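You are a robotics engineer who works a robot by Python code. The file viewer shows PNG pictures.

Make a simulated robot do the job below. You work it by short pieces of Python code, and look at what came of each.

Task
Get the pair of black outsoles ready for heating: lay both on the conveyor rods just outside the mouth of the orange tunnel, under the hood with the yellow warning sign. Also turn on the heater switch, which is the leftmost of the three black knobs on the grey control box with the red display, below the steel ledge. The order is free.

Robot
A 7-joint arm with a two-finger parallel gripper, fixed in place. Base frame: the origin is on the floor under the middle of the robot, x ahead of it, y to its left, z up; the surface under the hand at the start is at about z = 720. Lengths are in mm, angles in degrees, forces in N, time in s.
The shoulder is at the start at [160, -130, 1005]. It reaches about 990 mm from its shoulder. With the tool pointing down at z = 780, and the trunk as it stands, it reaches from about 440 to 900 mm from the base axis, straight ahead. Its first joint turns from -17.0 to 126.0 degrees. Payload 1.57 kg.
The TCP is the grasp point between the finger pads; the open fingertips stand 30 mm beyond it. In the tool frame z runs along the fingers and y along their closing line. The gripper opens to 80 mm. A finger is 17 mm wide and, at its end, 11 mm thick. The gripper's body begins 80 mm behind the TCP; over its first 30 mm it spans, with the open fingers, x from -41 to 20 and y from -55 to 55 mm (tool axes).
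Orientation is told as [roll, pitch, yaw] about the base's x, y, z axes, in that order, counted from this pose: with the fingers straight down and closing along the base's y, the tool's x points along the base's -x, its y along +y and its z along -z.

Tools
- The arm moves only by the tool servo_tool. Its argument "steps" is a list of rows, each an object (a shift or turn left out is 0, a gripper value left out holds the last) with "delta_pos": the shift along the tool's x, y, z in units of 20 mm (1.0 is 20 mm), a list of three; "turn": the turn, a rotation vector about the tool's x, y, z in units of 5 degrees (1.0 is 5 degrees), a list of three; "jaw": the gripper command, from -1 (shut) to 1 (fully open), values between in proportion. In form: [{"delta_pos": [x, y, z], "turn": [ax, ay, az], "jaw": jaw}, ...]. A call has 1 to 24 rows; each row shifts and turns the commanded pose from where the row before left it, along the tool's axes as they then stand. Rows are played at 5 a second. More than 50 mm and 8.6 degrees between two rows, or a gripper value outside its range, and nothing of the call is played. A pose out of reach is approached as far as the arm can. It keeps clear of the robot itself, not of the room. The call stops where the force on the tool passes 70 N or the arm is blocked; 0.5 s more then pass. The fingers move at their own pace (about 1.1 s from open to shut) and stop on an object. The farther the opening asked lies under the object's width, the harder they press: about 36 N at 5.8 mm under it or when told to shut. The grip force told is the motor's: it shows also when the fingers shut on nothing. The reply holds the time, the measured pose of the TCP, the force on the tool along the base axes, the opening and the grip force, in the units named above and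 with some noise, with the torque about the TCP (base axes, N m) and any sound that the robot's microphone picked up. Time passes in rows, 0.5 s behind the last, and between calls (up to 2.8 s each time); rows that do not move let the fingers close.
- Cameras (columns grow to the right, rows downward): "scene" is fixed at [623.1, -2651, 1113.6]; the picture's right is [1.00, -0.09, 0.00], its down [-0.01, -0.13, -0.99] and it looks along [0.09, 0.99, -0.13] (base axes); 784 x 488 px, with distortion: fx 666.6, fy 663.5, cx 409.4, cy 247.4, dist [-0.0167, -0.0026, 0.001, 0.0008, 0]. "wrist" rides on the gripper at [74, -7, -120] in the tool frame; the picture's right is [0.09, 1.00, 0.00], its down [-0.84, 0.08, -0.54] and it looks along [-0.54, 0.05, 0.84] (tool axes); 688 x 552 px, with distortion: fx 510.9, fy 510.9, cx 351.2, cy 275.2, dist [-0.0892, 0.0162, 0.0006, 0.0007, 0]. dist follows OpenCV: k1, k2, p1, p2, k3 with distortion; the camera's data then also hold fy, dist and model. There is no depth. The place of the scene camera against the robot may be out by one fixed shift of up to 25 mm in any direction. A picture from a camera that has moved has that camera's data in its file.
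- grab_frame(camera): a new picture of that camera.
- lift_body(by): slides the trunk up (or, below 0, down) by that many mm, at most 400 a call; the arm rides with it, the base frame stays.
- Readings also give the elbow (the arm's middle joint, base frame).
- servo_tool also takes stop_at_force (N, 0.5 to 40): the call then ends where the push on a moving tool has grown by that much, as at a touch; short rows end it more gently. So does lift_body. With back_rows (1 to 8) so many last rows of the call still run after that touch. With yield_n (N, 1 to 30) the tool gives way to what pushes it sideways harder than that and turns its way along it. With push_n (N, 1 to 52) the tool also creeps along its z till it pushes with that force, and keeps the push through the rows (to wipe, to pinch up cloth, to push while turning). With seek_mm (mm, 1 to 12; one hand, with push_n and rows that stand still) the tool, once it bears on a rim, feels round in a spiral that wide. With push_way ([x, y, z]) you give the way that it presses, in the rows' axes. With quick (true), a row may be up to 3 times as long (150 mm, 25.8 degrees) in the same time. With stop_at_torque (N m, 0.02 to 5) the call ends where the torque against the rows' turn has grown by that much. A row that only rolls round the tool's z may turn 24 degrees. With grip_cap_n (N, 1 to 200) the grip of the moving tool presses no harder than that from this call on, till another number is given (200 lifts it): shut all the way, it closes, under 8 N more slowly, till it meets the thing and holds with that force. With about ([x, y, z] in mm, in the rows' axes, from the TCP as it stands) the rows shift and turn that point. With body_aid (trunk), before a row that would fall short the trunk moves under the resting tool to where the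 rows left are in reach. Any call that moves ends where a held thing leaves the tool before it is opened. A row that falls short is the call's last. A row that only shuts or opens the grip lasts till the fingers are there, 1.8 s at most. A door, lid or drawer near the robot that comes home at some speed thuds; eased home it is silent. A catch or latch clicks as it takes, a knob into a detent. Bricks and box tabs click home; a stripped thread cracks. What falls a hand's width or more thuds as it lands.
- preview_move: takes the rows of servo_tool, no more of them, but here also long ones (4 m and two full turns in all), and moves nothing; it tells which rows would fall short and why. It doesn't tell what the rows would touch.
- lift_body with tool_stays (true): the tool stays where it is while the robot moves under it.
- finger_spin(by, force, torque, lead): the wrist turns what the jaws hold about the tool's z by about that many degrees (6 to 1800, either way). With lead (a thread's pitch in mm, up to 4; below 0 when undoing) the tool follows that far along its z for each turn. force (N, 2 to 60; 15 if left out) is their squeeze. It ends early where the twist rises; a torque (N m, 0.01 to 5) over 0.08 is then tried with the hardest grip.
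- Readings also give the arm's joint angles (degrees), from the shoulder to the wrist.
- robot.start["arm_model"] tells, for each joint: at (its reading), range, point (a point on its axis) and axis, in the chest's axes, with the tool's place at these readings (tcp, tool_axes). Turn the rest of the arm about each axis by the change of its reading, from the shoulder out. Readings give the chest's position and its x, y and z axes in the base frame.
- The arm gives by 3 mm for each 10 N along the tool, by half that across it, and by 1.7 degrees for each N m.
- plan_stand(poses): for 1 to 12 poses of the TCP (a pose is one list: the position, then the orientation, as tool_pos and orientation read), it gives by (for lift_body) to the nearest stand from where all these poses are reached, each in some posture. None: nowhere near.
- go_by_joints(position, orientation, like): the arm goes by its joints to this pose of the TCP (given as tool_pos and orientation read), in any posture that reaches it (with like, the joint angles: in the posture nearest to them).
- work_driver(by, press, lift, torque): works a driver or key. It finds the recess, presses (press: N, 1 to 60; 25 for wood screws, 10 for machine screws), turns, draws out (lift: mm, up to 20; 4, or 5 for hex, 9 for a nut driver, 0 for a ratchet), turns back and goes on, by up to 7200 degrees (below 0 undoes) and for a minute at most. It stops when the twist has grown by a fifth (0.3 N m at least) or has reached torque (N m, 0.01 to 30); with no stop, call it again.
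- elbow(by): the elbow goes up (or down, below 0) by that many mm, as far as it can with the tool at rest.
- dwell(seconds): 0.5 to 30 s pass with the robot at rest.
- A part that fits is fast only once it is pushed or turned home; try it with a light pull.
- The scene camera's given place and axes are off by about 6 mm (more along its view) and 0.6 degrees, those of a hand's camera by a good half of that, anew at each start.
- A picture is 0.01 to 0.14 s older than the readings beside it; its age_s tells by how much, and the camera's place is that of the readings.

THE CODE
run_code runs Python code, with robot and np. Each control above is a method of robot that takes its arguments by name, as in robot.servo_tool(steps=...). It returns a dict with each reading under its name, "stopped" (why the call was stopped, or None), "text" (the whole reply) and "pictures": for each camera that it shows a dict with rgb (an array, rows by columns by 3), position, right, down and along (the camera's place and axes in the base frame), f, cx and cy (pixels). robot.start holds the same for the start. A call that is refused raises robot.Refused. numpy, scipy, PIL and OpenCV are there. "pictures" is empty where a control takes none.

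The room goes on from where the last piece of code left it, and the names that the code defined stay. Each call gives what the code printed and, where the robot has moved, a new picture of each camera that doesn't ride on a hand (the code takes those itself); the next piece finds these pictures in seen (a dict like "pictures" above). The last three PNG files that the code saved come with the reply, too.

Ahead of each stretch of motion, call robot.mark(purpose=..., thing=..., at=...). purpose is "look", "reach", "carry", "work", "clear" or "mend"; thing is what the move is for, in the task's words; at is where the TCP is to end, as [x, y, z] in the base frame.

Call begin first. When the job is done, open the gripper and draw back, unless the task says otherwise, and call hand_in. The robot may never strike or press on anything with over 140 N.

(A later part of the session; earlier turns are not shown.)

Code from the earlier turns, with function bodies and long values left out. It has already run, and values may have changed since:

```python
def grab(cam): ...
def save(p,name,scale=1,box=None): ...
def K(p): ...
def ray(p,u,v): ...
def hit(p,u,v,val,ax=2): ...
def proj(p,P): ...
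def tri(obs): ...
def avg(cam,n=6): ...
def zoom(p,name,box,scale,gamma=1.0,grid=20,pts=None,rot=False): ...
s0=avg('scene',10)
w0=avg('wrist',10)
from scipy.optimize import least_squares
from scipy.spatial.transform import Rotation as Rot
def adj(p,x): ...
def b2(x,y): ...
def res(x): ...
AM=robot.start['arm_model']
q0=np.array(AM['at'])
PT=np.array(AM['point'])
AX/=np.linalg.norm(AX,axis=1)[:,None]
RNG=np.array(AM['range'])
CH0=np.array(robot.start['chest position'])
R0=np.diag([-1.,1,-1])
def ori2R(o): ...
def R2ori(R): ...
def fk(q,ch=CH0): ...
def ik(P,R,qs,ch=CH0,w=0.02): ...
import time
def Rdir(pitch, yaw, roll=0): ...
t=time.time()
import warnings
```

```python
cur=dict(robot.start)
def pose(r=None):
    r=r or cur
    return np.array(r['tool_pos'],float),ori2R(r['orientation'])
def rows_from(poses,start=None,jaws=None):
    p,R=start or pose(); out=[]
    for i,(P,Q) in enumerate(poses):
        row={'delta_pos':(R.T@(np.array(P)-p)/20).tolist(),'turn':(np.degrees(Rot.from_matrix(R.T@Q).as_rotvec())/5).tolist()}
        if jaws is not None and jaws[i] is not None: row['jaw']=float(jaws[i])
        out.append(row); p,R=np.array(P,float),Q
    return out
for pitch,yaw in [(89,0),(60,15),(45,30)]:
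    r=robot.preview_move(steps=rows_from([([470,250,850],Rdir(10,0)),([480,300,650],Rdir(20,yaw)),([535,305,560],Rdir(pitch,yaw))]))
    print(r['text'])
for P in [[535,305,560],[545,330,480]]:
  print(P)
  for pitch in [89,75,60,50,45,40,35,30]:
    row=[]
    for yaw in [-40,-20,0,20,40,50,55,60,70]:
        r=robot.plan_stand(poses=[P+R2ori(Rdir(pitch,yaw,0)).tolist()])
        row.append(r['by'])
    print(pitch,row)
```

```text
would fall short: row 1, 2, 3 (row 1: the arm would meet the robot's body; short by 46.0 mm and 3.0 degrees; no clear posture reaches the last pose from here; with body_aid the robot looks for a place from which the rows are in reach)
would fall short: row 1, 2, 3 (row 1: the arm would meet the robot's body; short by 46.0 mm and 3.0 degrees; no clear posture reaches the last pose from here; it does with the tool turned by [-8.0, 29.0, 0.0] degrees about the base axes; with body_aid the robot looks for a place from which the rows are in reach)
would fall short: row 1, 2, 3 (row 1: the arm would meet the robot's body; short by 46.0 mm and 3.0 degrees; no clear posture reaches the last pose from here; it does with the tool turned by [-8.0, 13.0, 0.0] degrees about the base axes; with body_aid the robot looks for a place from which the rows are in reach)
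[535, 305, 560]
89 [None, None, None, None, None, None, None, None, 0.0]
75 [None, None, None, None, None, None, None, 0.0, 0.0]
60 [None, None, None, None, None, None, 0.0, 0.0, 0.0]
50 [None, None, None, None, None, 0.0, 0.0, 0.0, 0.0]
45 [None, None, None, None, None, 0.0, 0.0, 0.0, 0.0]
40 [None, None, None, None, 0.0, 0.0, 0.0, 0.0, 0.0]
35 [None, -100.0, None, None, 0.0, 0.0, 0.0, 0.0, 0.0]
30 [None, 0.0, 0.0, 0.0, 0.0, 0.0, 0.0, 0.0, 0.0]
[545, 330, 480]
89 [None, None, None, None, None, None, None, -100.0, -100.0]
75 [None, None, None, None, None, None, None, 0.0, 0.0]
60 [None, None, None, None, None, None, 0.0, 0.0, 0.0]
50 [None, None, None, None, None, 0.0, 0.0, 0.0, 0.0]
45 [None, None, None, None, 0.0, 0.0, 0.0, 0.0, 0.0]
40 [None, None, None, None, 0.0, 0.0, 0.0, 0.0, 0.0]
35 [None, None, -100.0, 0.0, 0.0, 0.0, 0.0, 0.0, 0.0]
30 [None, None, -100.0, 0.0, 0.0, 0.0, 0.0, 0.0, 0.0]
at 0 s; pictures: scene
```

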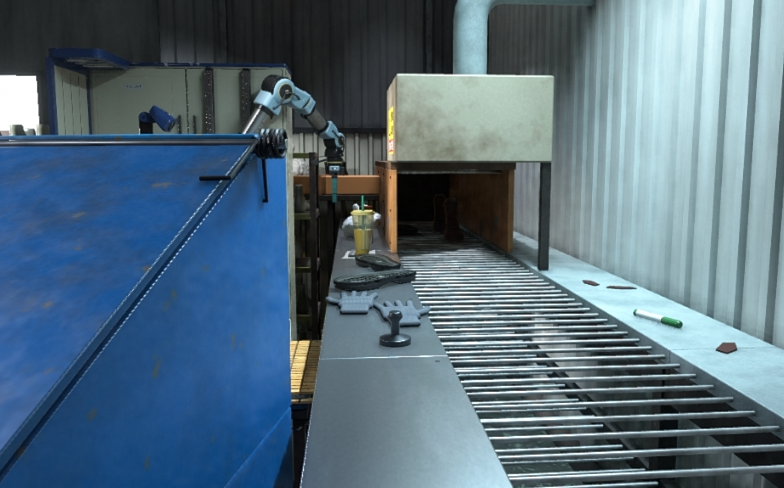

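```python
from scipy.spatial.transform import Slerp
from scipy.interpolate import CubicSpline, PchipInterpolator
def path(way,start=None,vmax=36,wmax=7,n=None,ease=True):
    """smooth path through waypoints [(P,R),...] -> list of poses"""
    p,R=start or pose()
    Ps=np.array([p]+[w[0] for w in way],float); Rs=[R]+[w[1] for w in way]
    seg=[max(np.linalg.norm(Ps[i+1]-Ps[i])/vmax,np.degrees(Rot.from_matrix(Rs[i].T@Rs[i+1]).magnitude())/wmax,1e-3) for i in range(len(way))]
    T=np.r_[0,np.cumsum(seg)]
    cs=PchipInterpolator(T,Ps) if len(way)>1 else (lambda t:Ps[0]+np.outer(t/T[-1],Ps[1]-Ps[0]))
    sl=Slerp(T,Rot.from_matrix(np.array(Rs)))
    n0=n or max(1,int(np.ceil(T[-1]))+(1 if ease else 0))
    while True:
        w=np.ones(n0)
        if ease and n0>=3: w[0]=.55; w[-1]=.45
        t=np.clip(np.cumsum(w)/w.sum()*T[-1],0,T[-1])
        out=list(zip(cs(t),sl(t).as_matrix()))
        rw=rows_from(out,(p,R))
        if all(np.linalg.norm(r['delta_pos'])<2.45 and np.linalg.norm(r['turn'])<1.68 for r in rw): return out
        n0+=1
def track(poses,q=None,ch=None,show=True):
    q=np.array(q if q is not None else cur['joint angles'],float); ch=np.array(ch if ch is not None else cur['chest position'],float)
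    o=[]
    for P,R in poses:
        q,e=ik(np.array(P),R,q,ch); pts=fk(q,ch)[2]; o.append((q,pts))
        if show: print(np.array(P),'q',q.round(),'e',round(e,1),'elb',pts[3].round(),'wr',pts[5].round())
    return o
def Rk(sw,tilt):  # hand leaning by tilt toward +x, swung by sw about +x
    return Rot.from_euler('x',sw,degrees=True).as_matrix()@Rdir(tilt,0)
for way in [[([525,260,830],Rk(0,8)),([520,300,690],Rk(0,18))],
            [([525,260,830],Rk(10,8)),([520,300,690],Rk(10,18)),([535,305,560],Rk(0,24)),([535,305,560],Rk(70,24))],
            [([525,260,830],Rk(0,8)),([520,300,690],Rk(0,18)),([535,305,560],Rk(-15,24))]]:
    ps=path(way,vmax=45,wmax=8); r=robot.preview_move(steps=rows_from(ps)); print(len(ps),r)
    track(ps)
```

```text
8 {'stopped': None, 'text': 'every row is in reach', 'every row is in reach': '', 'pictures': {}}
[551.  192.1 927. ] q [-15.  28.  32. 106. -20.  51.  57.] e 0.0 elb [ 367.  -53. 1344.] wr [ 546.  192. 1152.]
[538.9 219.5 896. ] q [-15.  33.  38. 107. -31.  48.  69.] e 0.0 elb [ 391.  -43. 1326.] wr [ 525.  219. 1121.]
[529.7 242.8 862.9] q [-15.  39.  44. 107. -43.  47.  82.] e 0.0 elb [ 419.  -32. 1301.] wr [ 507.  243. 1087.]
[524.9 260.9 827.9] q [-15.  46.  48. 107. -56.  48.  94.] e 0.0 elb [ 449.  -22. 1268.] wr [ 493.  261. 1051.]
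[522.6 275.6 790.7] q [-15.  53.  52. 107. -70.  52. 105.] e 0.0 elb [ 478.  -12. 1227.] wr [ 480.  276. 1012.]
[521.  288.1 751.2] q [-15.  62.  56. 106. -83.  57. 114.] e 0.0 elb [ 505.   -4. 1176.] wr [467. 288. 970.]
[520.1 297.3 709.4] q [-15.  71.  58. 105. -94.  63. 120.] e 0.0 elb [ 526.    3. 1119.] wr [455. 297. 925.]
[520. 300. 690.] q [-15.  75.  59. 105. -99.  66. 122.] e 0.0 elb [ 532.    5. 1092.] wr [450. 300. 904.]
23 {'stopped': None, 'text': 'would fall short: row 18, 19, 20, 21, 22, 23 (row 18: joint 5 at its end (1 is at the shoulder); short by 0.0 mm and 3.0 degrees; another posture of the arm reaches the last pose; with body_aid the robot looks for a place from which the rows are in reach)', 'would fall short': 'row 18, 19, 20, 21, 22, 23 (row 18: joint 5 at its end (1 is at the shoulder); short by 0.0 mm and 3.0 degrees; another posture of the arm reaches the last pose; with body_aid the robot looks for a place from which the rows are in reach)', 'pictures': {}}
[551.7 190.4 928.7] q [-15.  27.  31. 106. -18.  50.  55.] e 0.0 elb [ 362.  -54. 1347.] wr [ 547.  185. 1154.]
[540.7 215.2 901.3] q [-15.  30.  35. 109. -24.  43.  63.] e 0.0 elb [ 377.  -48. 1337.] wr [ 528.  200. 1125.]
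[531.8 236.9 872.1] q [-15.  34.  38. 111. -33.  37.  73.] e 0.0 elb [ 396.  -42. 1322.] wr [ 511.  211. 1095.]
[526.1 254.7 841.4] q [-15.  38.  41. 113. -46.  33.  86.] e 0.0 elb [ 417.  -34. 1303.] wr [ 498.  219. 1062.]
[523.7 268.8 808.9] q [-15.  44.  43. 113. -63.  32. 101.] e 0.0 elb [ 443.  -26. 1276.] wr [ 486.  230. 1027.]
[521.9 281.8 773.9] q [-15.  51.  47. 113. -79.  36. 115.] e 0.0 elb [ 471.  -17. 1238.] wr [474. 244. 991.]
[520.6 292.4 737.4] q [-15.  58.  49. 112. -92.  42. 125.] e 0.0 elb [ 497.   -8. 1194.] wr [464. 255. 952.]
[520.  299.  700.6] q [ -15.   66.   51.  111. -103.   48.  132.] e 0.0 elb [ 517.   -2. 1148.] wr [453. 262. 912.]
[521.6 301.6 660. ] q [ -15.   74.   53.  108. -109.   55.  132.] e 0.0 elb [ 533.    3. 1093.] wr [448. 272. 870.]
[527.1 303.5 611.7] q [ -15.   84.   55.  103. -115.   62.  130.] e 0.0 elb [ 542.    6. 1028.] wr [447. 284. 821.]
[532.9 304.7 572.6] q [ -15.   92.   58.   98. -120.   68.  126.] e 0.0 elb [541.   7. 971.] wr [446. 296. 780.]
[535. 305. 560.] q [ -15.   95.   59.   96. -123.   71.  125.] e 0.0 elb [538.   7. 949.] wr [444. 301. 766.]
[535. 305. 560.] q [ -11.   96.   59.  100. -129.   68.  129.] e 0.0 elb [545. -17. 943.] wr [444. 277. 764.]
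[535. 305. 560.] q [  -8.   97.   60.  103. -136.   65.  134.] e 0.0 elb [550. -42. 933.] wr [444. 254. 759.]
[535. 305. 560.] q [  -4.  100.   60.  106. -144.   62.  137.] e 0.0 elb [552. -68. 919.] wr [444. 232. 752.]
[535. 305. 560.] q [  -0.  102.   60.  108. -152.   59.  141.] e 0.0 elb [550. -95. 900.] wr [444. 210. 742.]
[535. 305. 560.] q [   4.  105.   60.  109. -161.   56.  143.] e 0.0 elb [ 545. -121.  878.] wr [444. 190. 730.]
[535. 305. 560.] q [  18.  130.   75.  109. -164.   58.  114.] e 6.4 elb [ 461. -187.  740.] wr [450. 172. 720.]
[535. 305. 560.] q [  30.  155.   86.  109. -164.   55.   83.] e 8.1 elb [ 325. -180.  638.] wr [453. 150. 701.]
[535. 305. 560.] q [  36.  155.   80.  109. -164.   46.   85.] e 5.6 elb [ 317. -194.  637.] wr [450. 136. 682.]
[535. 305. 560.] q [  41.  155.   75.  108. -164.   37.   87.] e 3.6 elb [ 308. -206.  635.] wr [448. 124. 662.]
[535. 305. 560.] q [  45.  155.   72.  106. -164.   28.   89.] e 2.1 elb [ 300. -214.  634.] wr [446. 115. 641.]
[535. 305. 560.] q [  46.  155.   70.  105. -164.   24.   90.] e 1.6 elb [ 298. -217.  634.] wr [445. 111. 631.]
11 {'stopped': None, 'text': "would fall short: row 11 (row 11: the arm would meet the robot's body; short by 17.0 mm and 2.0 degrees; the last pose is in reach with the trunk moved by -100.0 mm; with body_aid the robot looks for a place from which the rows are in reach)", 'would fall short': "row 11 (row 11: the arm would meet the robot's body; short by 17.0 mm and 2.0 degrees; the last pose is in reach with the trunk moved by -100.0 mm; with body_aid the robot looks for a place from which the rows are in reach)", 'pictures': {}}
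[550.8 192.3 926.7] q [-15.  28.  32. 106. -20.  51.  57.] e 0.0 elb [ 367.  -53. 1344.] wr [ 546.  192. 1152.]
[538.6 220.1 895.2] q [-15.  33.  38. 107. -31.  48.  69.] e 0.0 elb [ 391.  -43. 1326.] wr [ 525.  220. 1120.]
[529.4 243.6 861.5] q [-15.  39.  44. 107. -44.  47.  83.] e 0.0 elb [ 420.  -32. 1299.] wr [ 506.  244. 1085.]
[524.7 261.8 825.9] q [-15.  46.  48. 107. -57.  48.  95.] e 0.0 elb [ 451.  -22. 1266.] wr [ 492.  262. 1049.]
[522.5 277.1 787.3] q [-15.  54.  52. 107. -71.  52. 106.] e 0.0 elb [ 481.  -12. 1222.] wr [ 479.  277. 1008.]
[520.9 290.2 746.1] q [-15.  63.  56. 106. -84.  58. 115.] e 0.0 elb [ 509.   -3. 1168.] wr [466. 290. 964.]
[520.1 298.6 704.2] q [-15.  72.  59. 105. -96.  64. 120.] e 0.0 elb [ 528.    4. 1111.] wr [454. 299. 919.]
[520.9 301.7 662.9] q [ -15.   82.   63.  102. -104.   74.  120.] e 0.0 elb [ 540.    8. 1041.] wr [447. 313. 875.]
[525.  303.8 621.2] q [ -15.   95.   69.   96. -114.   86.  115.] e 0.0 elb [538.  10. 955.] wr [444. 333. 829.]
[531.6 304.9 579.1] q [ -15.  112.   81.   88. -130.  100.  104.] e 0.0 elb [510.   4. 850.] wr [443. 351. 781.]
[535. 305. 560.] q [ -15.  122.   90.   86. -143.  106.   96.] e 3.7 elb [482.  -3. 794.] wr [444. 353. 759.]
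at 0 s; pictures: scene
```

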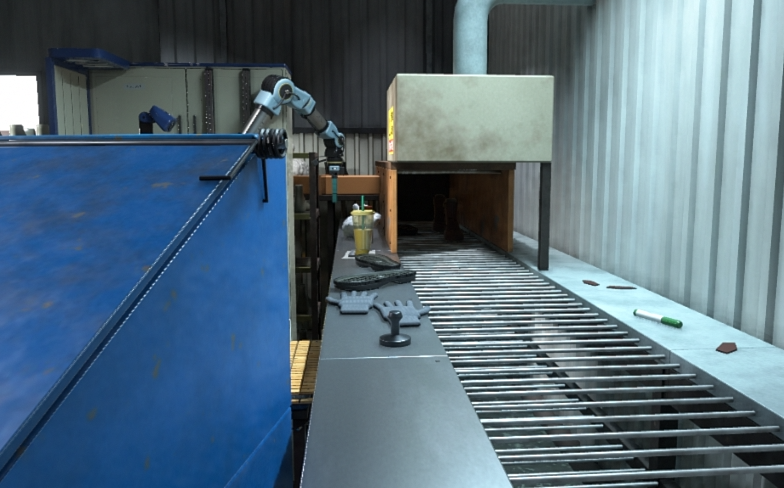

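```python
def upd(r):
    global cur
    cur=dict(r); 
    print('stopped',r.get('stopped'),'| pos',r['tool_pos'],'ori',r['orientation'],'F',r['force'],'T',r.get('torque'),'gap',r['finger_gap'],r['grasp_force'],'| q',r['joint angles'],'elb',r['elbow'],'chest',r['chest position'])
    extra=[l for l in r['text'].split('\n') if not l.split(':')[0] in ('clock','tool_pos','orientation','force','torque','finger_gap','grasp_force','joint angles','elbow','trunk travel left (down, up)','chest position','chest axes')]
    if extra: print(extra)
    return r
def J(gap): return 2*gap/80-1
def go(ps,jaw=None,start=None,check=True,**kw):
    jaws=jaw if isinstance(jaw,(list,np.ndarray)) else [jaw]*len(ps)
    rw=rows_from(ps,start,jaws)
    if check:
        t=robot.preview_move(steps=rw)['text']
        if 'every row' not in t: print('NOT PLAYED',t); return None
    return upd(robot.servo_tool(steps=rw,**kw))
way=[([530,250,850],Rk(0,3)),([520,295,760],Rk(0,6))]
ps=path(way); track(ps)
robot.mark(purpose='reach',thing='heater switch',at=[520,295,760])
r=go(ps,J(56))
w1=avg('wrist',6); save(w1,'a.png',1.5)
```

```text
[553.1 187.7 930.8] q [-15.  28.  31. 105. -18.  52.  55.] e 0.0 elb [ 365.  -54. 1346.] wr [ 551.  188. 1156.]
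[544.5 208.4 907.4] q [-15.  31.  35. 106. -24.  50.  62.] e 0.0 elb [ 383.  -46. 1332.] wr [ 540.  208. 1132.]
[537.1 227.7 882.9] q [-15.  36.  39. 106. -32.  49.  70.] e 0.0 elb [ 404.  -38. 1315.] wr [ 529.  228. 1108.]
[531.3 245.3 857.4] q [-15.  40.  43. 105. -39.  48.  78.] e 0.0 elb [ 427.  -30. 1293.] wr [ 520.  245. 1082.]
[527.  261.4 830.8] q [-15.  46.  47. 105. -48.  49.  86.] e 0.0 elb [ 450.  -23. 1267.] wr [ 513.  261. 1055.]
[523.3 276.1 802.8] q [-15.  52.  50. 104. -57.  51.  93.] e 0.0 elb [ 473.  -15. 1235.] wr [ 505.  276. 1027.]
[520.7 289.5 773.5] q [-15.  58.  53. 102. -66.  53. 100.] e 0.0 elb [ 494.   -8. 1199.] wr [499. 289. 997.]
[520. 295. 760.] q [-15.  61.  54. 102. -69.  54. 102.] e 0.0 elb [ 503.   -5. 1182.] wr [497. 295. 984.]
stopped None | pos [518.9, 295.5, 761.2] ori [-0.1, -5.9, 0.0] F [0.5, 0.0, 0.9] T [0.0, 0.01, 0.01] gap 56.0 0.0 | q [-15.3, 60.8, 54.4, 101.6, -69.3, 54.7, 102.2] elb [499.2, -4.6, 1184.4] chest [161.2, -0.2, 1005.4]
["joints allow a turn about the tool's z of: [70.0, -270.0]"]
at 3 s; pictures: scene, a.png
```

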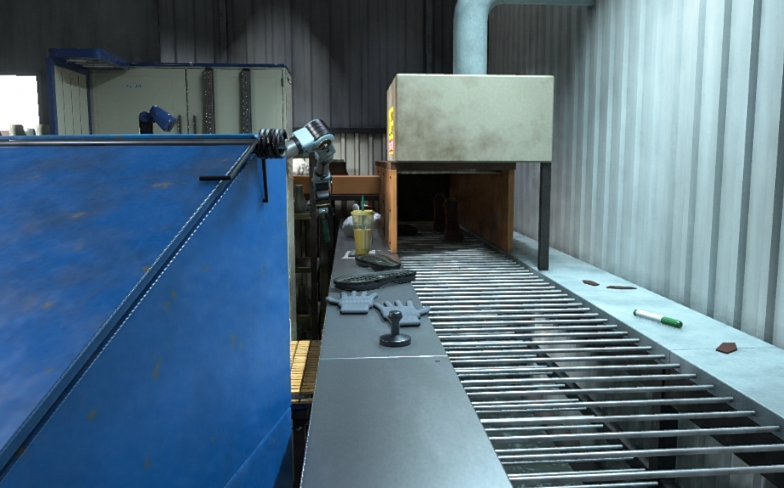

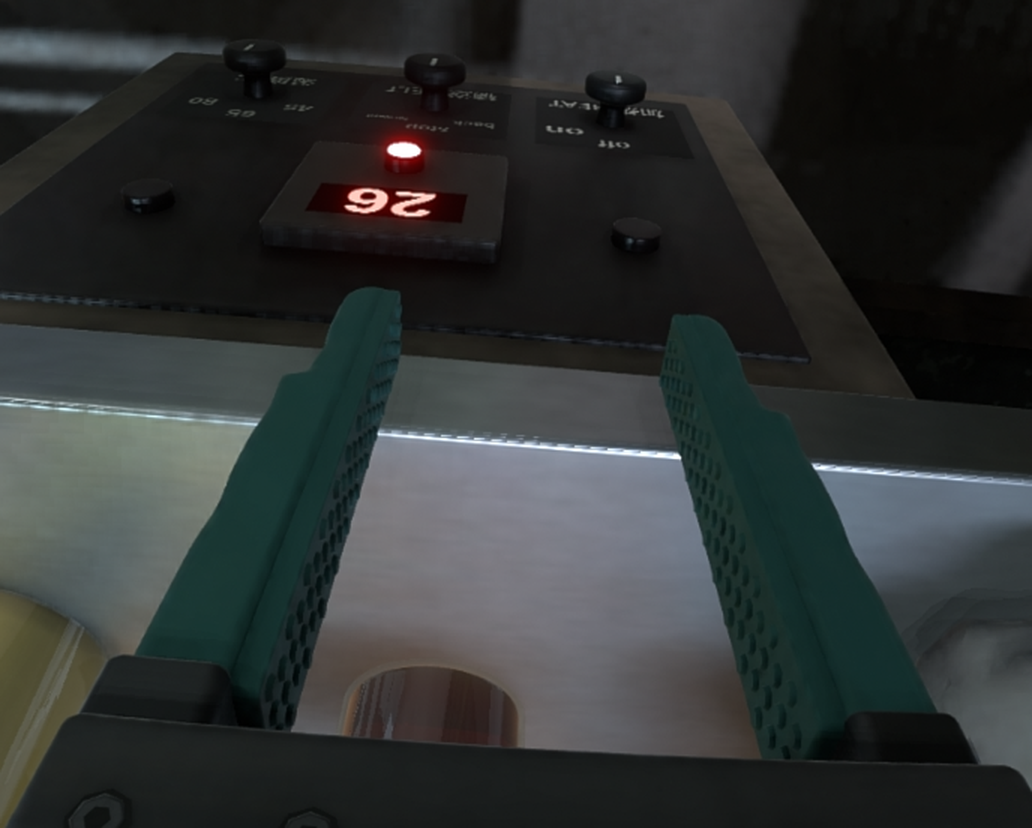

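```python
zoom(w1,'a.png',(340,30,480,180),7,0.55,grid=10)
zoom(w0,'b.png',(460,15,560,100),10,0.55,grid=10)
zoom(w1,'c.png',(90,10,560,200),3,0.55,grid=0,rot=True)
```

```text
at 3 s; pictures: a.png, b.png, c.png
```

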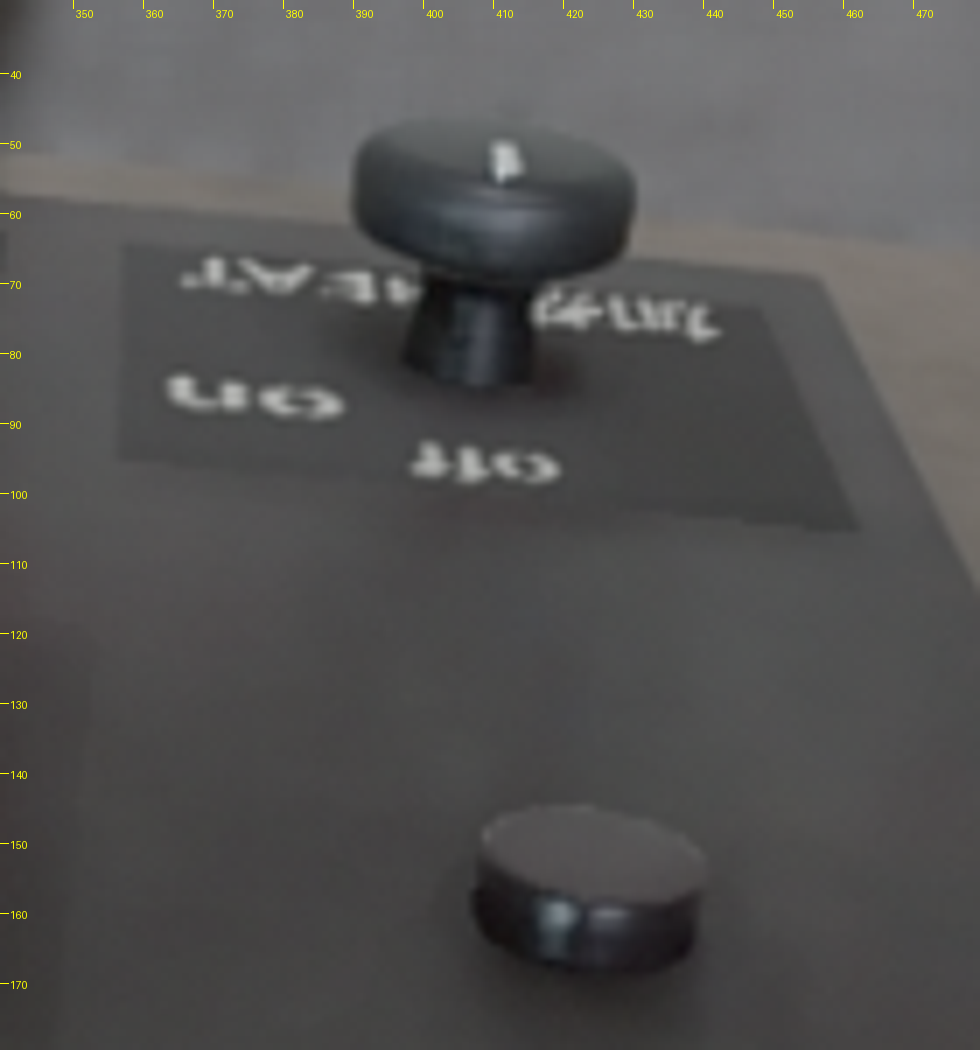

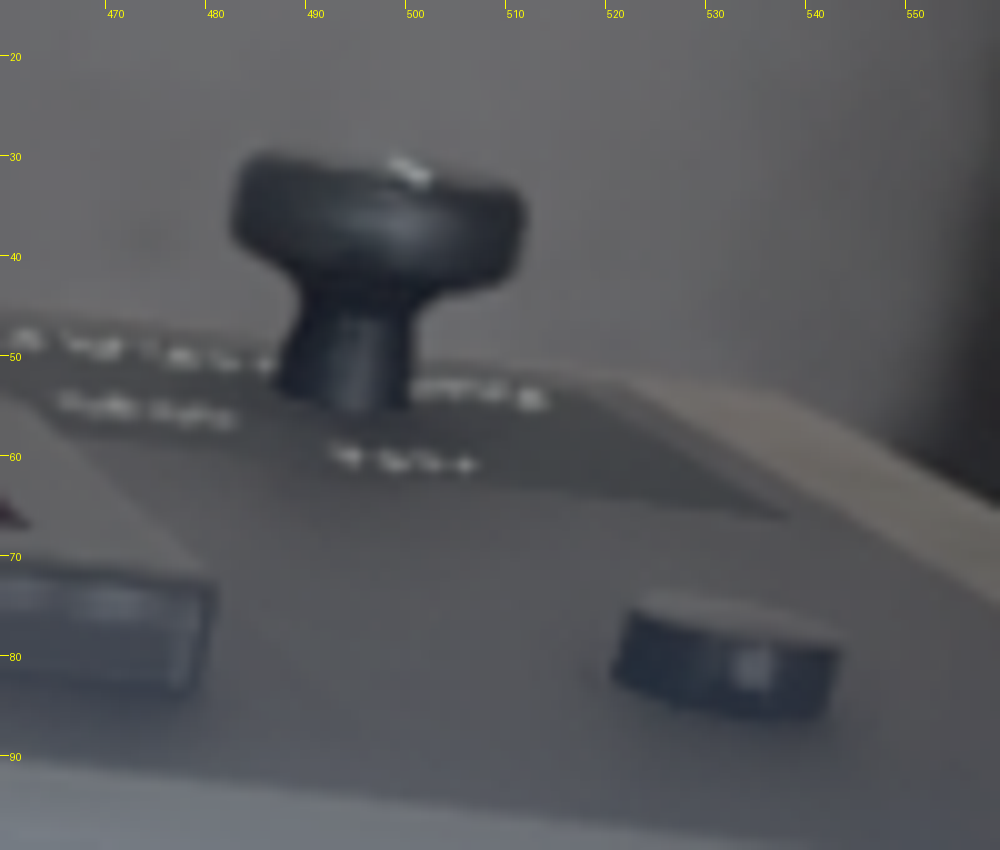

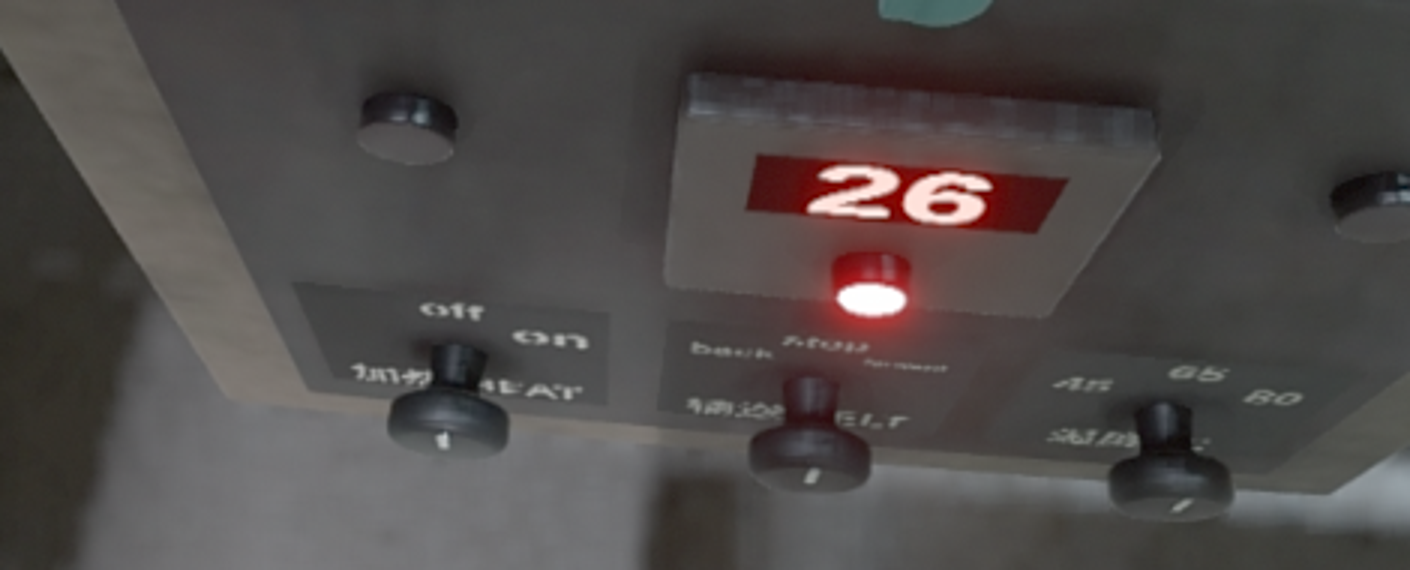

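```python
F={'ptr':((500.6,31.5),(411.8,52.5)),'head':((497.3,36.3),(410.1,58)),'off':((500,60.6),(409,96)),'on':((474.3,55.5),(376,86.2)),
'lamp':((532.5,76.3),(424,151.3)),'plate':((538.5,66.3),(462.5,105.2)),'disp':((481,72.5),(332,165)),'mid':((411.5,27.5),(290,47)),'right':((324.3,18.5),(169.7,37)),'red':((422.7,46),(269.5,100))}
X={}
for k,(a,b) in F.items():
    X[k],e=tri([(w0,*a),(w1,*b)]); print(k,X[k],e)
xf=np.mean([X[k][0] for k in ['off','on','plate']]); print(xf)
for k,uv in dict(off=(409,96),on=(376,86.2),stemL=(397,80.5),stemR=(416,82)).items(): print(k,hit(w1,*uv,xf,0))
print(hit(w1,390,56,X['head'][0],0),hit(w1,430.3,59.5,X['head'][0],0))
print('ledge edge',hit(w1,300,293,720),hit(w1,600,316,720),hit(w1,30,267,720))
print('lip bottom',hit(w1,350,245,562,0))
print('tips',proj(w1,[pose()[0]+pose()[1]@[x,y,30] for x in (0,8.5) for y in (-28,28)]))
```

```text
ptr [541.3 342.9 442.4] [array([-0.2, -0.4]), array([0.4, 0.5])]
head [547.9 343.1 433.3] [array([-0. , -0.2]), array([0.2, 0.2])]
off [569.6 343.2 464.6] [array([-0.1, -0.2]), array([0.3, 0.3])]
on [569.4 316.8 449.3] [array([-0.2, -0.4]), array([0.4, 0.5])]
lamp [563.3 342.3 581.9] [array([-0.1, -0.1]), array([0.2, 0.2])]
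plate [569.7 385.7 472.4] [array([ 0., -0.]), array([0.1, 0. ])]
disp [560.4 286.3 615.9] [array([0.8, 0.8]), array([-1.1, -1.2])]
mid [549.  243.1 431.8] [array([-0.2, -0.4]), array([0.4, 0.6])]
right [548.5 143.3 432.9] [array([-0.2, -0.7]), array([0.6, 0.9])]
red [552.8 242.7 547.4] [array([-0.1, -0.2]), array([0.2, 0.3])]
569.5674293694411
off [569.6 343.  464. ]
on [569.6 316.6 447.7]
stemL [569.6 335.4 426.8]
stemR [569.6 352.2 425.5]
[547.9 326.1 433. ] [547.9 360.3 430.8]
ledge edge [565.6 279.1 720. ] [565.6 403.3 720. ] [563.3 170.9 720. ]
lip bottom [562.  298.2 689.5]
tips [[264.8 212. ]
 [434.8 226.2]
 [264.9 187.9]
 [439.4 202.8]]
at 3 s; pictures: none, as the robot has not moved
```

```python
KN=np.array([547.,343,432.5]); GZ=15
def kpose(sw,tilt,back=0,kn=None):
    R=Rk(sw,tilt); return ((KN if kn is None else kn)-R[:,2]*(GZ+back),R)
def dledge(p):
    dx=max(562-p[0],0); dz=max(p[2]-720,0); return np.hypot(dx,dz)
def clear(pts):
    a=[dledge(pts[1]+(pts[3]-pts[1])*t) for t in np.linspace(0,1,8)]
    b=[dledge(pts[3]+(pts[5]-pts[3])*t) for t in np.linspace(0,1,8)]
    return min(a+b)
for dz in [100,0,-100,-200]:
  for tilt in [15,22]:
    for s0_ in [0,-10]:
        ch=np.array(cur['chest position'])+[0,0,dz]
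        ps=path([kpose(s0_,tilt,150),kpose(s0_,tilt)],vmax=45)+[kpose(s,tilt) for s in np.linspace(s0_,s0_+60,7)]
        o=track(ps,ch=ch,show=False)
        print(dz,tilt,s0_,'q@grip',o[-7][0].round(),'q@end',o[-1][0].round(),'elb',o[-7][1][3].round(),o[-1][1][3].round(),'clear',round(min(clear(x[1]) for x in o)))
```

```text
100 15 0 q@grip [ -15.  136.   90.   62. -149.   65.   90.] q@end [   9.  147.   79.   59. -152.   -3.   91.] elb [422. -20. 817.] [ 374. -125.  762.] clear 77
100 15 -10 q@grip [ -15.  136.   90.   64. -149.   71.   88.] q@end [   9.  148.   82.   65. -154.   13.   89.] elb [423. -20. 818.] [ 375. -125.  763.] clear 77
100 22 0 q@grip [ -15.  138.   90.   64. -159.   66.   95.] q@end [  11.  155.   88.   60. -164.    1.   91.] elb [410. -23. 806.] [ 334. -124.  740.] clear 90
100 22 -10 q@grip [ -15.  138.   90.   65. -158.   72.   91.] q@end [  10.  155.   91.   66. -164.   16.   87.] elb [412. -23. 808.] [ 336. -122.  741.] clear 90
0 15 0 q@grip [ -15.  128.   90.   72. -142.   78.   93.] q@end [  23.  146.   76.   83. -153.   15.   90.] elb [456. -11. 757.] [ 376. -179.  667.] clear 77
0 15 -10 q@grip [ -15.  128.   90.   73. -142.   84.   91.] q@end [  19.  145.   79.   86. -155.   30.   91.] elb [457. -11. 758.] [ 386. -168.  672.] clear 77
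0 22 0 q@grip [ -15.  131.   90.   74. -152.   81.   97.] q@end [  27.  155.   80.   84. -164.   19.   88.] elb [446. -14. 743.] [ 325. -170.  638.] clear 92
0 22 -10 q@grip [ -15.  130.   90.   75. -151.   86.   93.] q@end [  22.  155.   86.   87. -164.   33.   85.] elb [447. -13. 745.] [ 331. -158.  640.] clear 92
-100 15 0 q@grip [ -15.  107.   74.   83. -120.   77.  106.] q@end [  23.  134.   72.   99. -164.   26.  113.] elb [521.   5. 780.] [ 433. -207.  617.] clear 41
-100 15 -10 q@grip [ -15.  119.   90.   80. -133.   93.   95.] q@end [  21.  140.   81.  101. -154.   43.   95.] elb [492.  -2. 712.] [ 413. -186.  594.] clear 60
-100 22 0 q@grip [ -15.  111.   77.   85. -131.   82.  109.] q@end [  31.  155.   82.  101. -164.   35.   88.] elb [512.   2. 756.] [ 322. -183.  539.] clear 44
-100 22 -10 q@grip [ -15.  121.   90.   83. -142.   96.   96.] q@end [  24.  155.   90.  102. -164.   49.   85.] elb [483.  -4. 697.] [ 332. -163.  541.] clear 61
-200 15 0 q@grip [ -15.   91.   70.   91. -106.   75.  110.] q@end [  21.  121.   73.  111. -163.   34.  126.] elb [540.   9. 785.] [ 492. -215.  589.] clear 7
-200 15 -10 q@grip [ -15.  108.   90.   86. -121.   99.   99.] q@end [  19.  131.   86.  112. -150.   53.  103.] elb [521.   6. 682.] [ 459. -190.  539.] clear 31
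-200 22 0 q@grip [ -14.  100.   79.   93. -122.   87.  112.] q@end [  26.  145.   85.  113. -164.   47.  100.] elb [536.  -0. 728.] [ 384. -195.  475.] clear 16
-200 22 -10 q@grip [ -15.  110.   90.   90. -130.  102.  100.] q@end [  18.  132.   84.  114. -162.   56.  111.] elb [516.   5. 668.] [ 453. -184.  531.] clear 33
at 3 s; pictures: none, as the robot has not moved
```

```python
GZ=20
for tilt in [18,22,25,28]:
    for s0_ in [0,-6,-12,-18]:
        ps=path([kpose(s0_,tilt,130),kpose(s0_,tilt)],vmax=45)
        n=len(ps); ps+=[kpose(s,tilt) for s in np.linspace(s0_,s0_+65,14)[1:]]
        print(tilt,s0_,n,robot.preview_move(steps=rows_from(ps))['text'][:170])
s1=avg('scene',6)
zoom(s1,'a.png',(300,110,420,220),9,0.6,grid=10)
d=np.abs(s1['f32']-s0['f32']).max(2); zoom({'rgb':np.repeat((d*6).clip(0,255)[...,None],3,2)},'b.png',(300,110,420,220),9,1,grid=10)
```

```text
18 0 9 would fall short: row 7, 8, 9, 12, 13, 14, 15, 16, 17, 18, 19, 20, 21, 22 (row 7: the arm would meet the robot's body; short by 18.0 mm and 0.0 degrees; another posture o
18 -6 9 would fall short: row 4, 5, 6, 19, 20, 21, 22 (row 4: joint 1 at its end (1 is at the shoulder); short by 21.0 mm and 1.0 degrees; another posture of the arm reaches the 
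18 -12 9 would fall short: row 3, 4, 5, 6, 20, 22 (row 3: joint 1 at its end (1 is at the shoulder); short by 22.0 mm and 2.0 degrees; another posture of the arm reaches the last 
18 -18 10 would fall short: row 3, 4, 5, 6, 7, 23 (row 3: joint 1 at its end (1 is at the shoulder); short by 33.0 mm and 3.0 degrees; another posture of the arm reaches the last p
22 0 9 would fall short: row 2, 3, 4, 5, 6, 21, 22 (row 2: the arm would meet the robot's body; short by 9.0 mm and 1.0 degrees; another posture of the arm reaches the last pose
22 -6 9 would fall short: row 4, 5, 6, 19, 20, 21, 22 (row 4: joint 1 at its end (1 is at the shoulder); short by 29.0 mm and 3.0 degrees; another posture of the arm reaches the 
22 -12 9 would fall short: row 3, 4, 5, 6, 20, 21, 22 (row 3: joint 1 at its end (1 is at the shoulder); short by 25.0 mm and 2.0 degrees; another posture of the arm reaches the l
22 -18 10 would fall short: row 3, 4, 5, 6, 7, 22, 23 (row 3: joint 1 at its end (1 is at the shoulder); short by 34.0 mm and 4.0 degrees; another posture of the arm reaches the la
25 0 9 would fall short: row 2, 3, 4, 5, 6, 21, 22 (row 2: the arm would meet the robot's body; short by 22.0 mm and 2.0 degrees; another posture of the arm reaches the last pos
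25 -6 9 would fall short: row 4, 5, 6, 19, 20, 21, 22 (row 4: joint 1 at its end (1 is at the shoulder); short by 31.0 mm and 3.0 degrees; another posture of the arm reaches the 
25 -12 9 would fall short: row 3, 4, 5, 6, 20, 21, 22 (row 3: joint 1 at its end (1 is at the shoulder); short by 28.0 mm and 3.0 degrees; another posture of the arm reaches the l
25 -18 10 would fall short: row 3, 4, 5, 6, 7, 22, 23 (row 3: joint 1 at its end (1 is at the shoulder); short by 36.0 mm and 4.0 degrees; another posture of the arm reaches the la
28 0 9 would fall short: row 2, 3, 4, 5, 6, 21, 22 (row 2: the arm would meet the robot's body; short by 33.0 mm and 3.0 degrees; another posture of the arm reaches the last pos
28 -6 9 would fall short: row 2, 3, 4, 5, 6, 21, 22 (row 2: the arm would meet the robot's body; short by 31.0 mm and 3.0 degrees; another posture of the arm reaches the last pos
28 -12 10 would fall short: row 3, 4, 5, 6, 7, 21, 22, 23 (row 3: joint 1 at its end (1 is at the shoulder); short by 17.0 mm and 2.0 degrees; another posture of the arm reaches th
28 -18 10 would fall short: row 3, 4, 5, 6, 7, 22, 23 (row 3: joint 1 at its end (1 is at the shoulder); short by 37.0 mm and 4.0 degrees; another posture of the arm reaches the la
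at 3 s; pictures: scene, a.png, b.png
```

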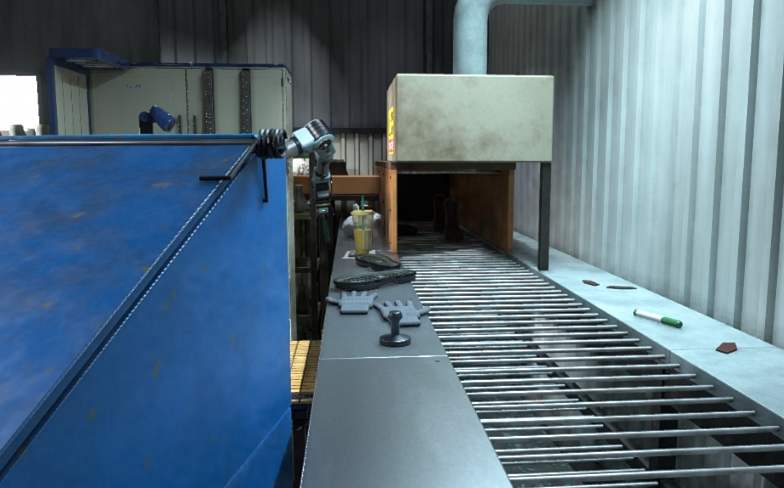

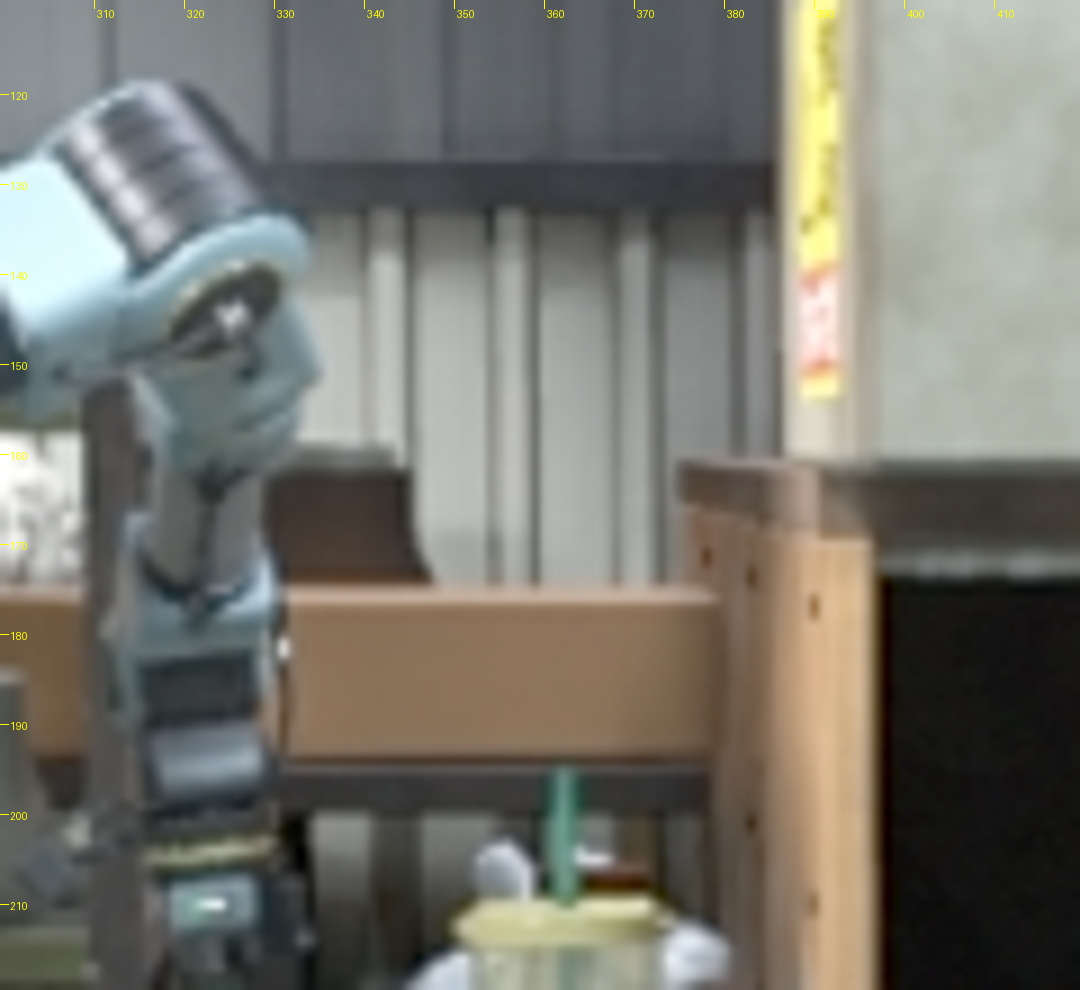

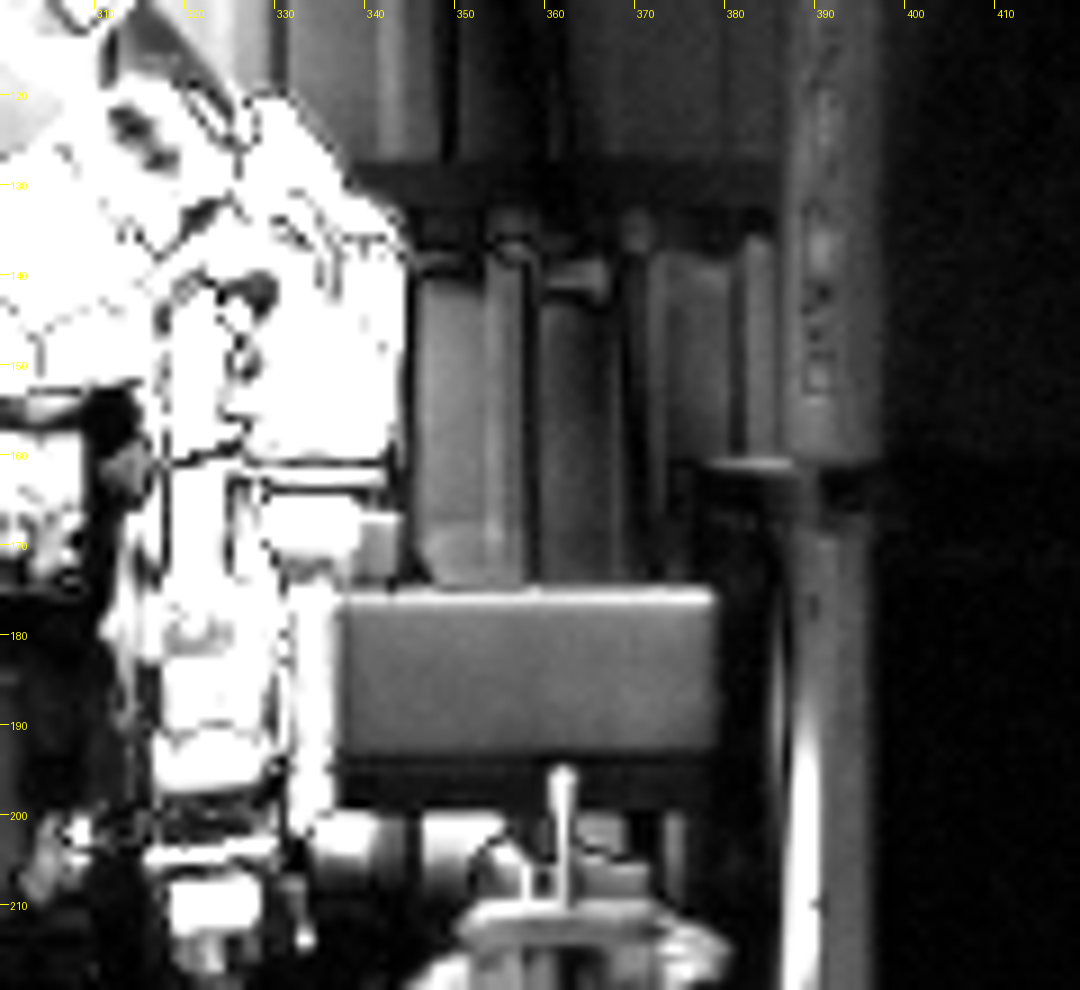

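```python
def approach(s0_,tilt):
    return [([522,302,660],Rk(0,12)),([522,318,570],Rk(s0_*0.3,tilt-4)),kpose(s0_,tilt,45),kpose(s0_,tilt)]
for tilt in [20,23,26]:
    for s0_ in [0,-5,-10,-15]:
        ps=path(approach(s0_,tilt),vmax=45)
        n=len(ps); ps+=[kpose(s,tilt) for s in np.linspace(s0_,s0_+65,14)[1:]]
        print(tilt,s0_,n,robot.preview_move(steps=rows_from(ps))['text'][:230])
```

```text
20 0 9 would fall short: row 7, 8, 9, 18, 19, 20, 21, 22 (row 7: the arm would meet the robot's body; short by 5.0 mm and 0.0 degrees; another posture of the arm reaches the last pose; with body_aid the robot looks for a place from which
20 -5 9 would fall short: row 7, 8, 9, 19, 20, 21, 22 (row 7: the arm would meet the robot's body; short by 29.0 mm and 2.0 degrees; another posture of the arm reaches the last pose; with body_aid the robot looks for a place from which th
20 -10 9 would fall short: row 6, 7, 8, 19, 20, 21, 22 (row 6: the arm would meet the robot's body; short by 5.0 mm and 0.0 degrees; another posture of the arm reaches the last pose; with body_aid the robot looks for a place from which the
20 -15 9 would fall short: row 6, 7, 8, 20, 21, 22 (row 6: joint 1 at its end (1 is at the shoulder); short by 18.0 mm and 2.0 degrees; another posture of the arm reaches the last pose; with body_aid the robot looks for a place from which 
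23 0 9 would fall short: row 7, 8, 9, 14, 15, 16, 17, 18, 19, 20, 21, 22 (row 7: the arm would meet the robot's body; short by 10.0 mm and 0.0 degrees; another posture of the arm reaches the last pose; with body_aid the robot looks for a
23 -5 9 would fall short: row 7, 8, 9, 18, 19, 20, 21, 22 (row 7: the arm would meet the robot's body; short by 33.0 mm and 2.0 degrees; another posture of the arm reaches the last pose; with body_aid the robot looks for a place from whic
23 -10 9 would fall short: row 6, 7, 8, 19, 20, 21, 22 (row 6: joint 1 at its end (1 is at the shoulder); short by 8.0 mm and 1.0 degrees; another posture of the arm reaches the last pose; with body_aid the robot looks for a place from whi
23 -15 9 would fall short: row 6, 7, 8, 19, 20, 21, 22 (row 6: joint 1 at its end (1 is at the shoulder); short by 20.0 mm and 2.0 degrees; another posture of the arm reaches the last pose; with body_aid the robot looks for a place from wh
26 0 9 would fall short: row 7, 8, 9, 12, 13, 14, 15, 16, 17, 18, 19, 20, 21, 22 (row 7: the arm would meet the robot's body; short by 16.0 mm and 1.0 degrees; another posture of the arm reaches the last pose; with body_aid the robot loo
26 -5 9 would fall short: row 7, 8, 18, 19, 20, 21, 22 (row 7: the arm would meet the robot's body; short by 38.0 mm and 2.0 degrees; another posture of the arm reaches the last pose; with body_aid the robot looks for a place from which t
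26 -10 9 would fall short: row 6, 7, 8, 18, 19, 20, 21, 22 (row 6: the arm would meet the robot's body; short by 12.0 mm and 1.0 degrees; another posture of the arm reaches the last pose; with body_aid the robot looks for a place from whic
26 -15 9 would fall short: row 6, 7, 8, 19, 20, 21, 22 (row 6: the arm would meet the robot's body; short by 22.0 mm and 3.0 degrees; another posture of the arm reaches the last pose; with body_aid the robot looks for a place from which th
at 3 s; pictures: scene
```

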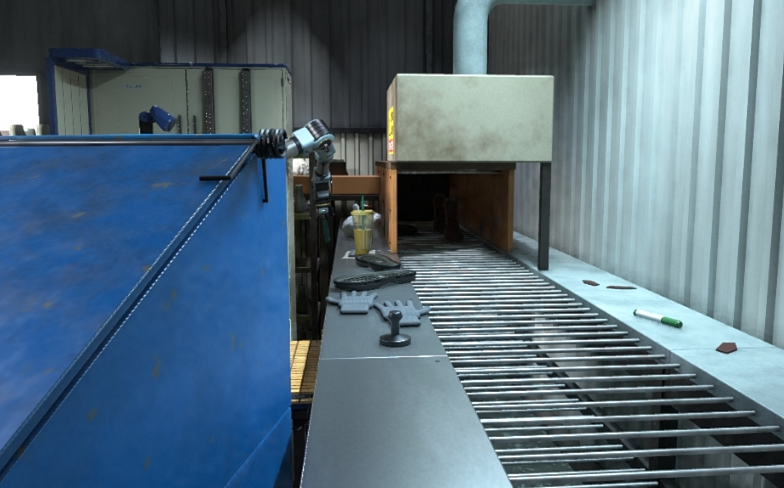

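```python
import re
def prev(ps,start=None):
    t=robot.preview_move(steps=rows_from(ps,start))['text']
    if 'every row' in t: return [],''
    m=re.match(r'would fall short: row ([\d, ]+) \((.*?);(.*?);',t)
    return [int(x) for x in m.group(1).split(',')],m.group(2)[:40]+m.group(3)
def shift(ps,dz): return [(np.array(p)+[0,0,-dz],R) for p,R in ps]
for dz in [100,50,-30,-60,-100,-150]:
  for tilt in [17,23]:
    for s0_ in [5,0,-8]:
        w=[([522,305,640+max(dz,-40)+min(0,dz+40)*0.6],Rk(0,12)),kpose(s0_,tilt,45),kpose(s0_,tilt)]
        ps=path(shift(w,dz),vmax=45)
        n=len(ps); ps+=shift([kpose(s,tilt) for s in np.linspace(s0_,s0_+65,14)[1:]],dz)
        f,why=prev(ps)
        print(dz,tilt,s0_,'appr',[x-n for x in f if x<=n],'swing',[(x-n)*5 for x in f if x>n],why)
```

```text
100 17 5 appr [-2, -1, 0] swing [35, 40, 45, 50, 55, 60, 65] row 9: the arm would meet the robot's bo short by 34.0 mm and 1.0 degrees
100 17 0 appr [-3, -2, -1, 0] swing [40, 45, 50, 55, 60, 65] row 8: the arm would meet the robot's bo short by 31.0 mm and 1.0 degrees
100 17 -8 appr [-4, -3, -2, -1, 0] swing [50, 55, 60, 65] row 7: the arm would meet the robot's bo short by 30.0 mm and 1.0 degrees
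100 23 5 appr [-3, -2, -1, 0] swing [35, 40, 45, 50, 55, 60, 65] row 8: the arm would meet the robot's bo short by 5.0 mm and 0.0 degrees
100 23 0 appr [-3, -2, -1, 0] swing [40, 45, 50, 55, 60, 65] row 8: the arm would meet the robot's bo short by 40.0 mm and 2.0 degrees
100 23 -8 appr [-4, -3, -2, -1, 0] swing [50, 55, 60, 65] row 7: the arm would meet the robot's bo short by 34.0 mm and 2.0 degrees
50 17 5 appr [-1, 0] swing [35, 40, 45, 50, 55, 60, 65] row 9: the arm would meet the robot's bo short by 29.0 mm and 0.0 degrees
50 17 0 appr [-2, -1, 0] swing [45, 50, 55, 60, 65] row 8: the arm would meet the robot's bo short by 34.0 mm and 1.0 degrees
50 17 -8 appr [-3, -2, -1, 0] swing [50, 55, 60, 65] row 7: the arm would meet the robot's bo short by 40.0 mm and 2.0 degrees
50 23 5 appr [-2, -1, 0] swing [15, 20, 25, 30, 35, 40, 45, 50, 55, 60, 65] row 8: the arm would meet the robot's bo short by 6.0 mm and 0.0 degrees
50 23 0 appr [-3, -2, -1, 0] swing [40, 45, 50, 55, 60, 65] row 7: the arm would meet the robot's bo short by 5.0 mm and 0.0 degrees
50 23 -8 appr [-3, -2, -1, 0] swing [50, 55, 60, 65] row 7: joint 1 at its end (1 is at the s short by 41.0 mm and 3.0 degrees
-30 17 5 appr [] swing [35, 40, 45, 50, 55, 60, 65] row 15: the arm would meet the robot's b short by 2.0 mm and 5.0 degrees
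-30 17 0 appr [-1, 0] swing [45, 50, 55, 60, 65] row 7: the arm would meet the robot's bo short by 10.0 mm and 0.0 degrees
-30 17 -8 appr [-2, -1] swing [55, 60, 65] row 6: the arm would meet the robot's bo short by 34.0 mm and 3.0 degrees
-30 23 5 appr [] swing [35, 40, 45, 50, 55, 60, 65] row 15: joint 5 at its end (1 is at the  short by 2.0 mm and 5.0 degrees
-30 23 0 appr [-1, 0] swing [30, 35, 40, 45, 50, 55, 60, 65] row 7: the arm would meet the robot's bo short by 31.0 mm and 1.0 degrees
-30 23 -8 appr [-2, -1] swing [50, 55, 60, 65] row 6: joint 1 at its end (1 is at the s short by 37.0 mm and 4.0 degrees
-60 17 5 appr [] swing [40, 45, 50, 55, 60, 65] row 15: the arm would meet the robot's b short by 2.0 mm and 4.0 degrees
-60 17 0 appr [] swing [45, 50, 55, 60, 65] row 16: the arm would meet the robot's b short by 1.0 mm and 5.0 degrees
-60 17 -8 appr [-2, -1] swing [60, 65] row 5: joint 1 at its end (1 is at the s short by 19.0 mm and 2.0 degrees
-60 23 5 appr [] swing [35, 40, 45, 50, 55, 60, 65] row 14: joint 5 at its end (1 is at the  short by 2.0 mm and 5.0 degrees
-60 23 0 appr [-1, 0] swing [40, 45, 50, 55, 60, 65] row 6: the arm would meet the robot's bo short by 4.0 mm and 0.0 degrees
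-60 23 -8 appr [-2, -1] swing [55, 60, 65] row 5: joint 1 at its end (1 is at the s short by 22.0 mm and 3.0 degrees
-100 17 5 appr [] swing [45, 50, 55, 60, 65] row 15: the arm would meet the robot's b short by 2.0 mm and 5.0 degrees
-100 17 0 appr [] swing [50, 55, 60, 65] row 16: the arm would meet the robot's b short by 2.0 mm and 5.0 degrees
-100 17 -8 appr [-2, -1] swing [55, 60, 65] row 5: joint 1 at its end (1 is at the s short by 18.0 mm and 2.0 degrees
-100 23 5 appr [] swing [40, 45, 50, 55, 60, 65] row 14: joint 5 at its end (1 is at the  short by 2.0 mm and 5.0 degrees
-100 23 0 appr [] swing [45, 50, 55, 60, 65] row 15: joint 5 at its end (1 is at the  short by 2.0 mm and 5.0 degrees
-100 23 -8 appr [-2, -1] swing [55, 60, 65] row 5: joint 1 at its end (1 is at the s short by 20.0 mm and 3.0 degrees
-150 17 5 appr [] swing [50, 55, 60, 65] row 15: the arm would meet the robot's b short by 2.0 mm and 5.0 degrees
-150 17 0 appr [] swing [55, 60, 65] row 16: the arm would meet the robot's b short by 1.0 mm and 5.0 degrees
-150 17 -8 appr [-2, -1] swing [60, 65] row 4: joint 1 at its end (1 is at the s short by 11.0 mm and 1.0 degrees
-150 23 5 appr [] swing [45, 50, 55, 60, 65] row 15: joint 5 at its end (1 is at the  short by 2.0 mm and 5.0 degrees
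-150 23 0 appr [] swing [50, 55, 60, 65] row 16: joint 5 at its end (1 is at the  short by 1.0 mm and 5.0 degrees
-150 23 -8 appr [-2, -1] swing [60, 65] row 4: joint 1 at its end (1 is at the s short by 10.0 mm and 2.0 degrees
at 3 s; pictures: scene
```

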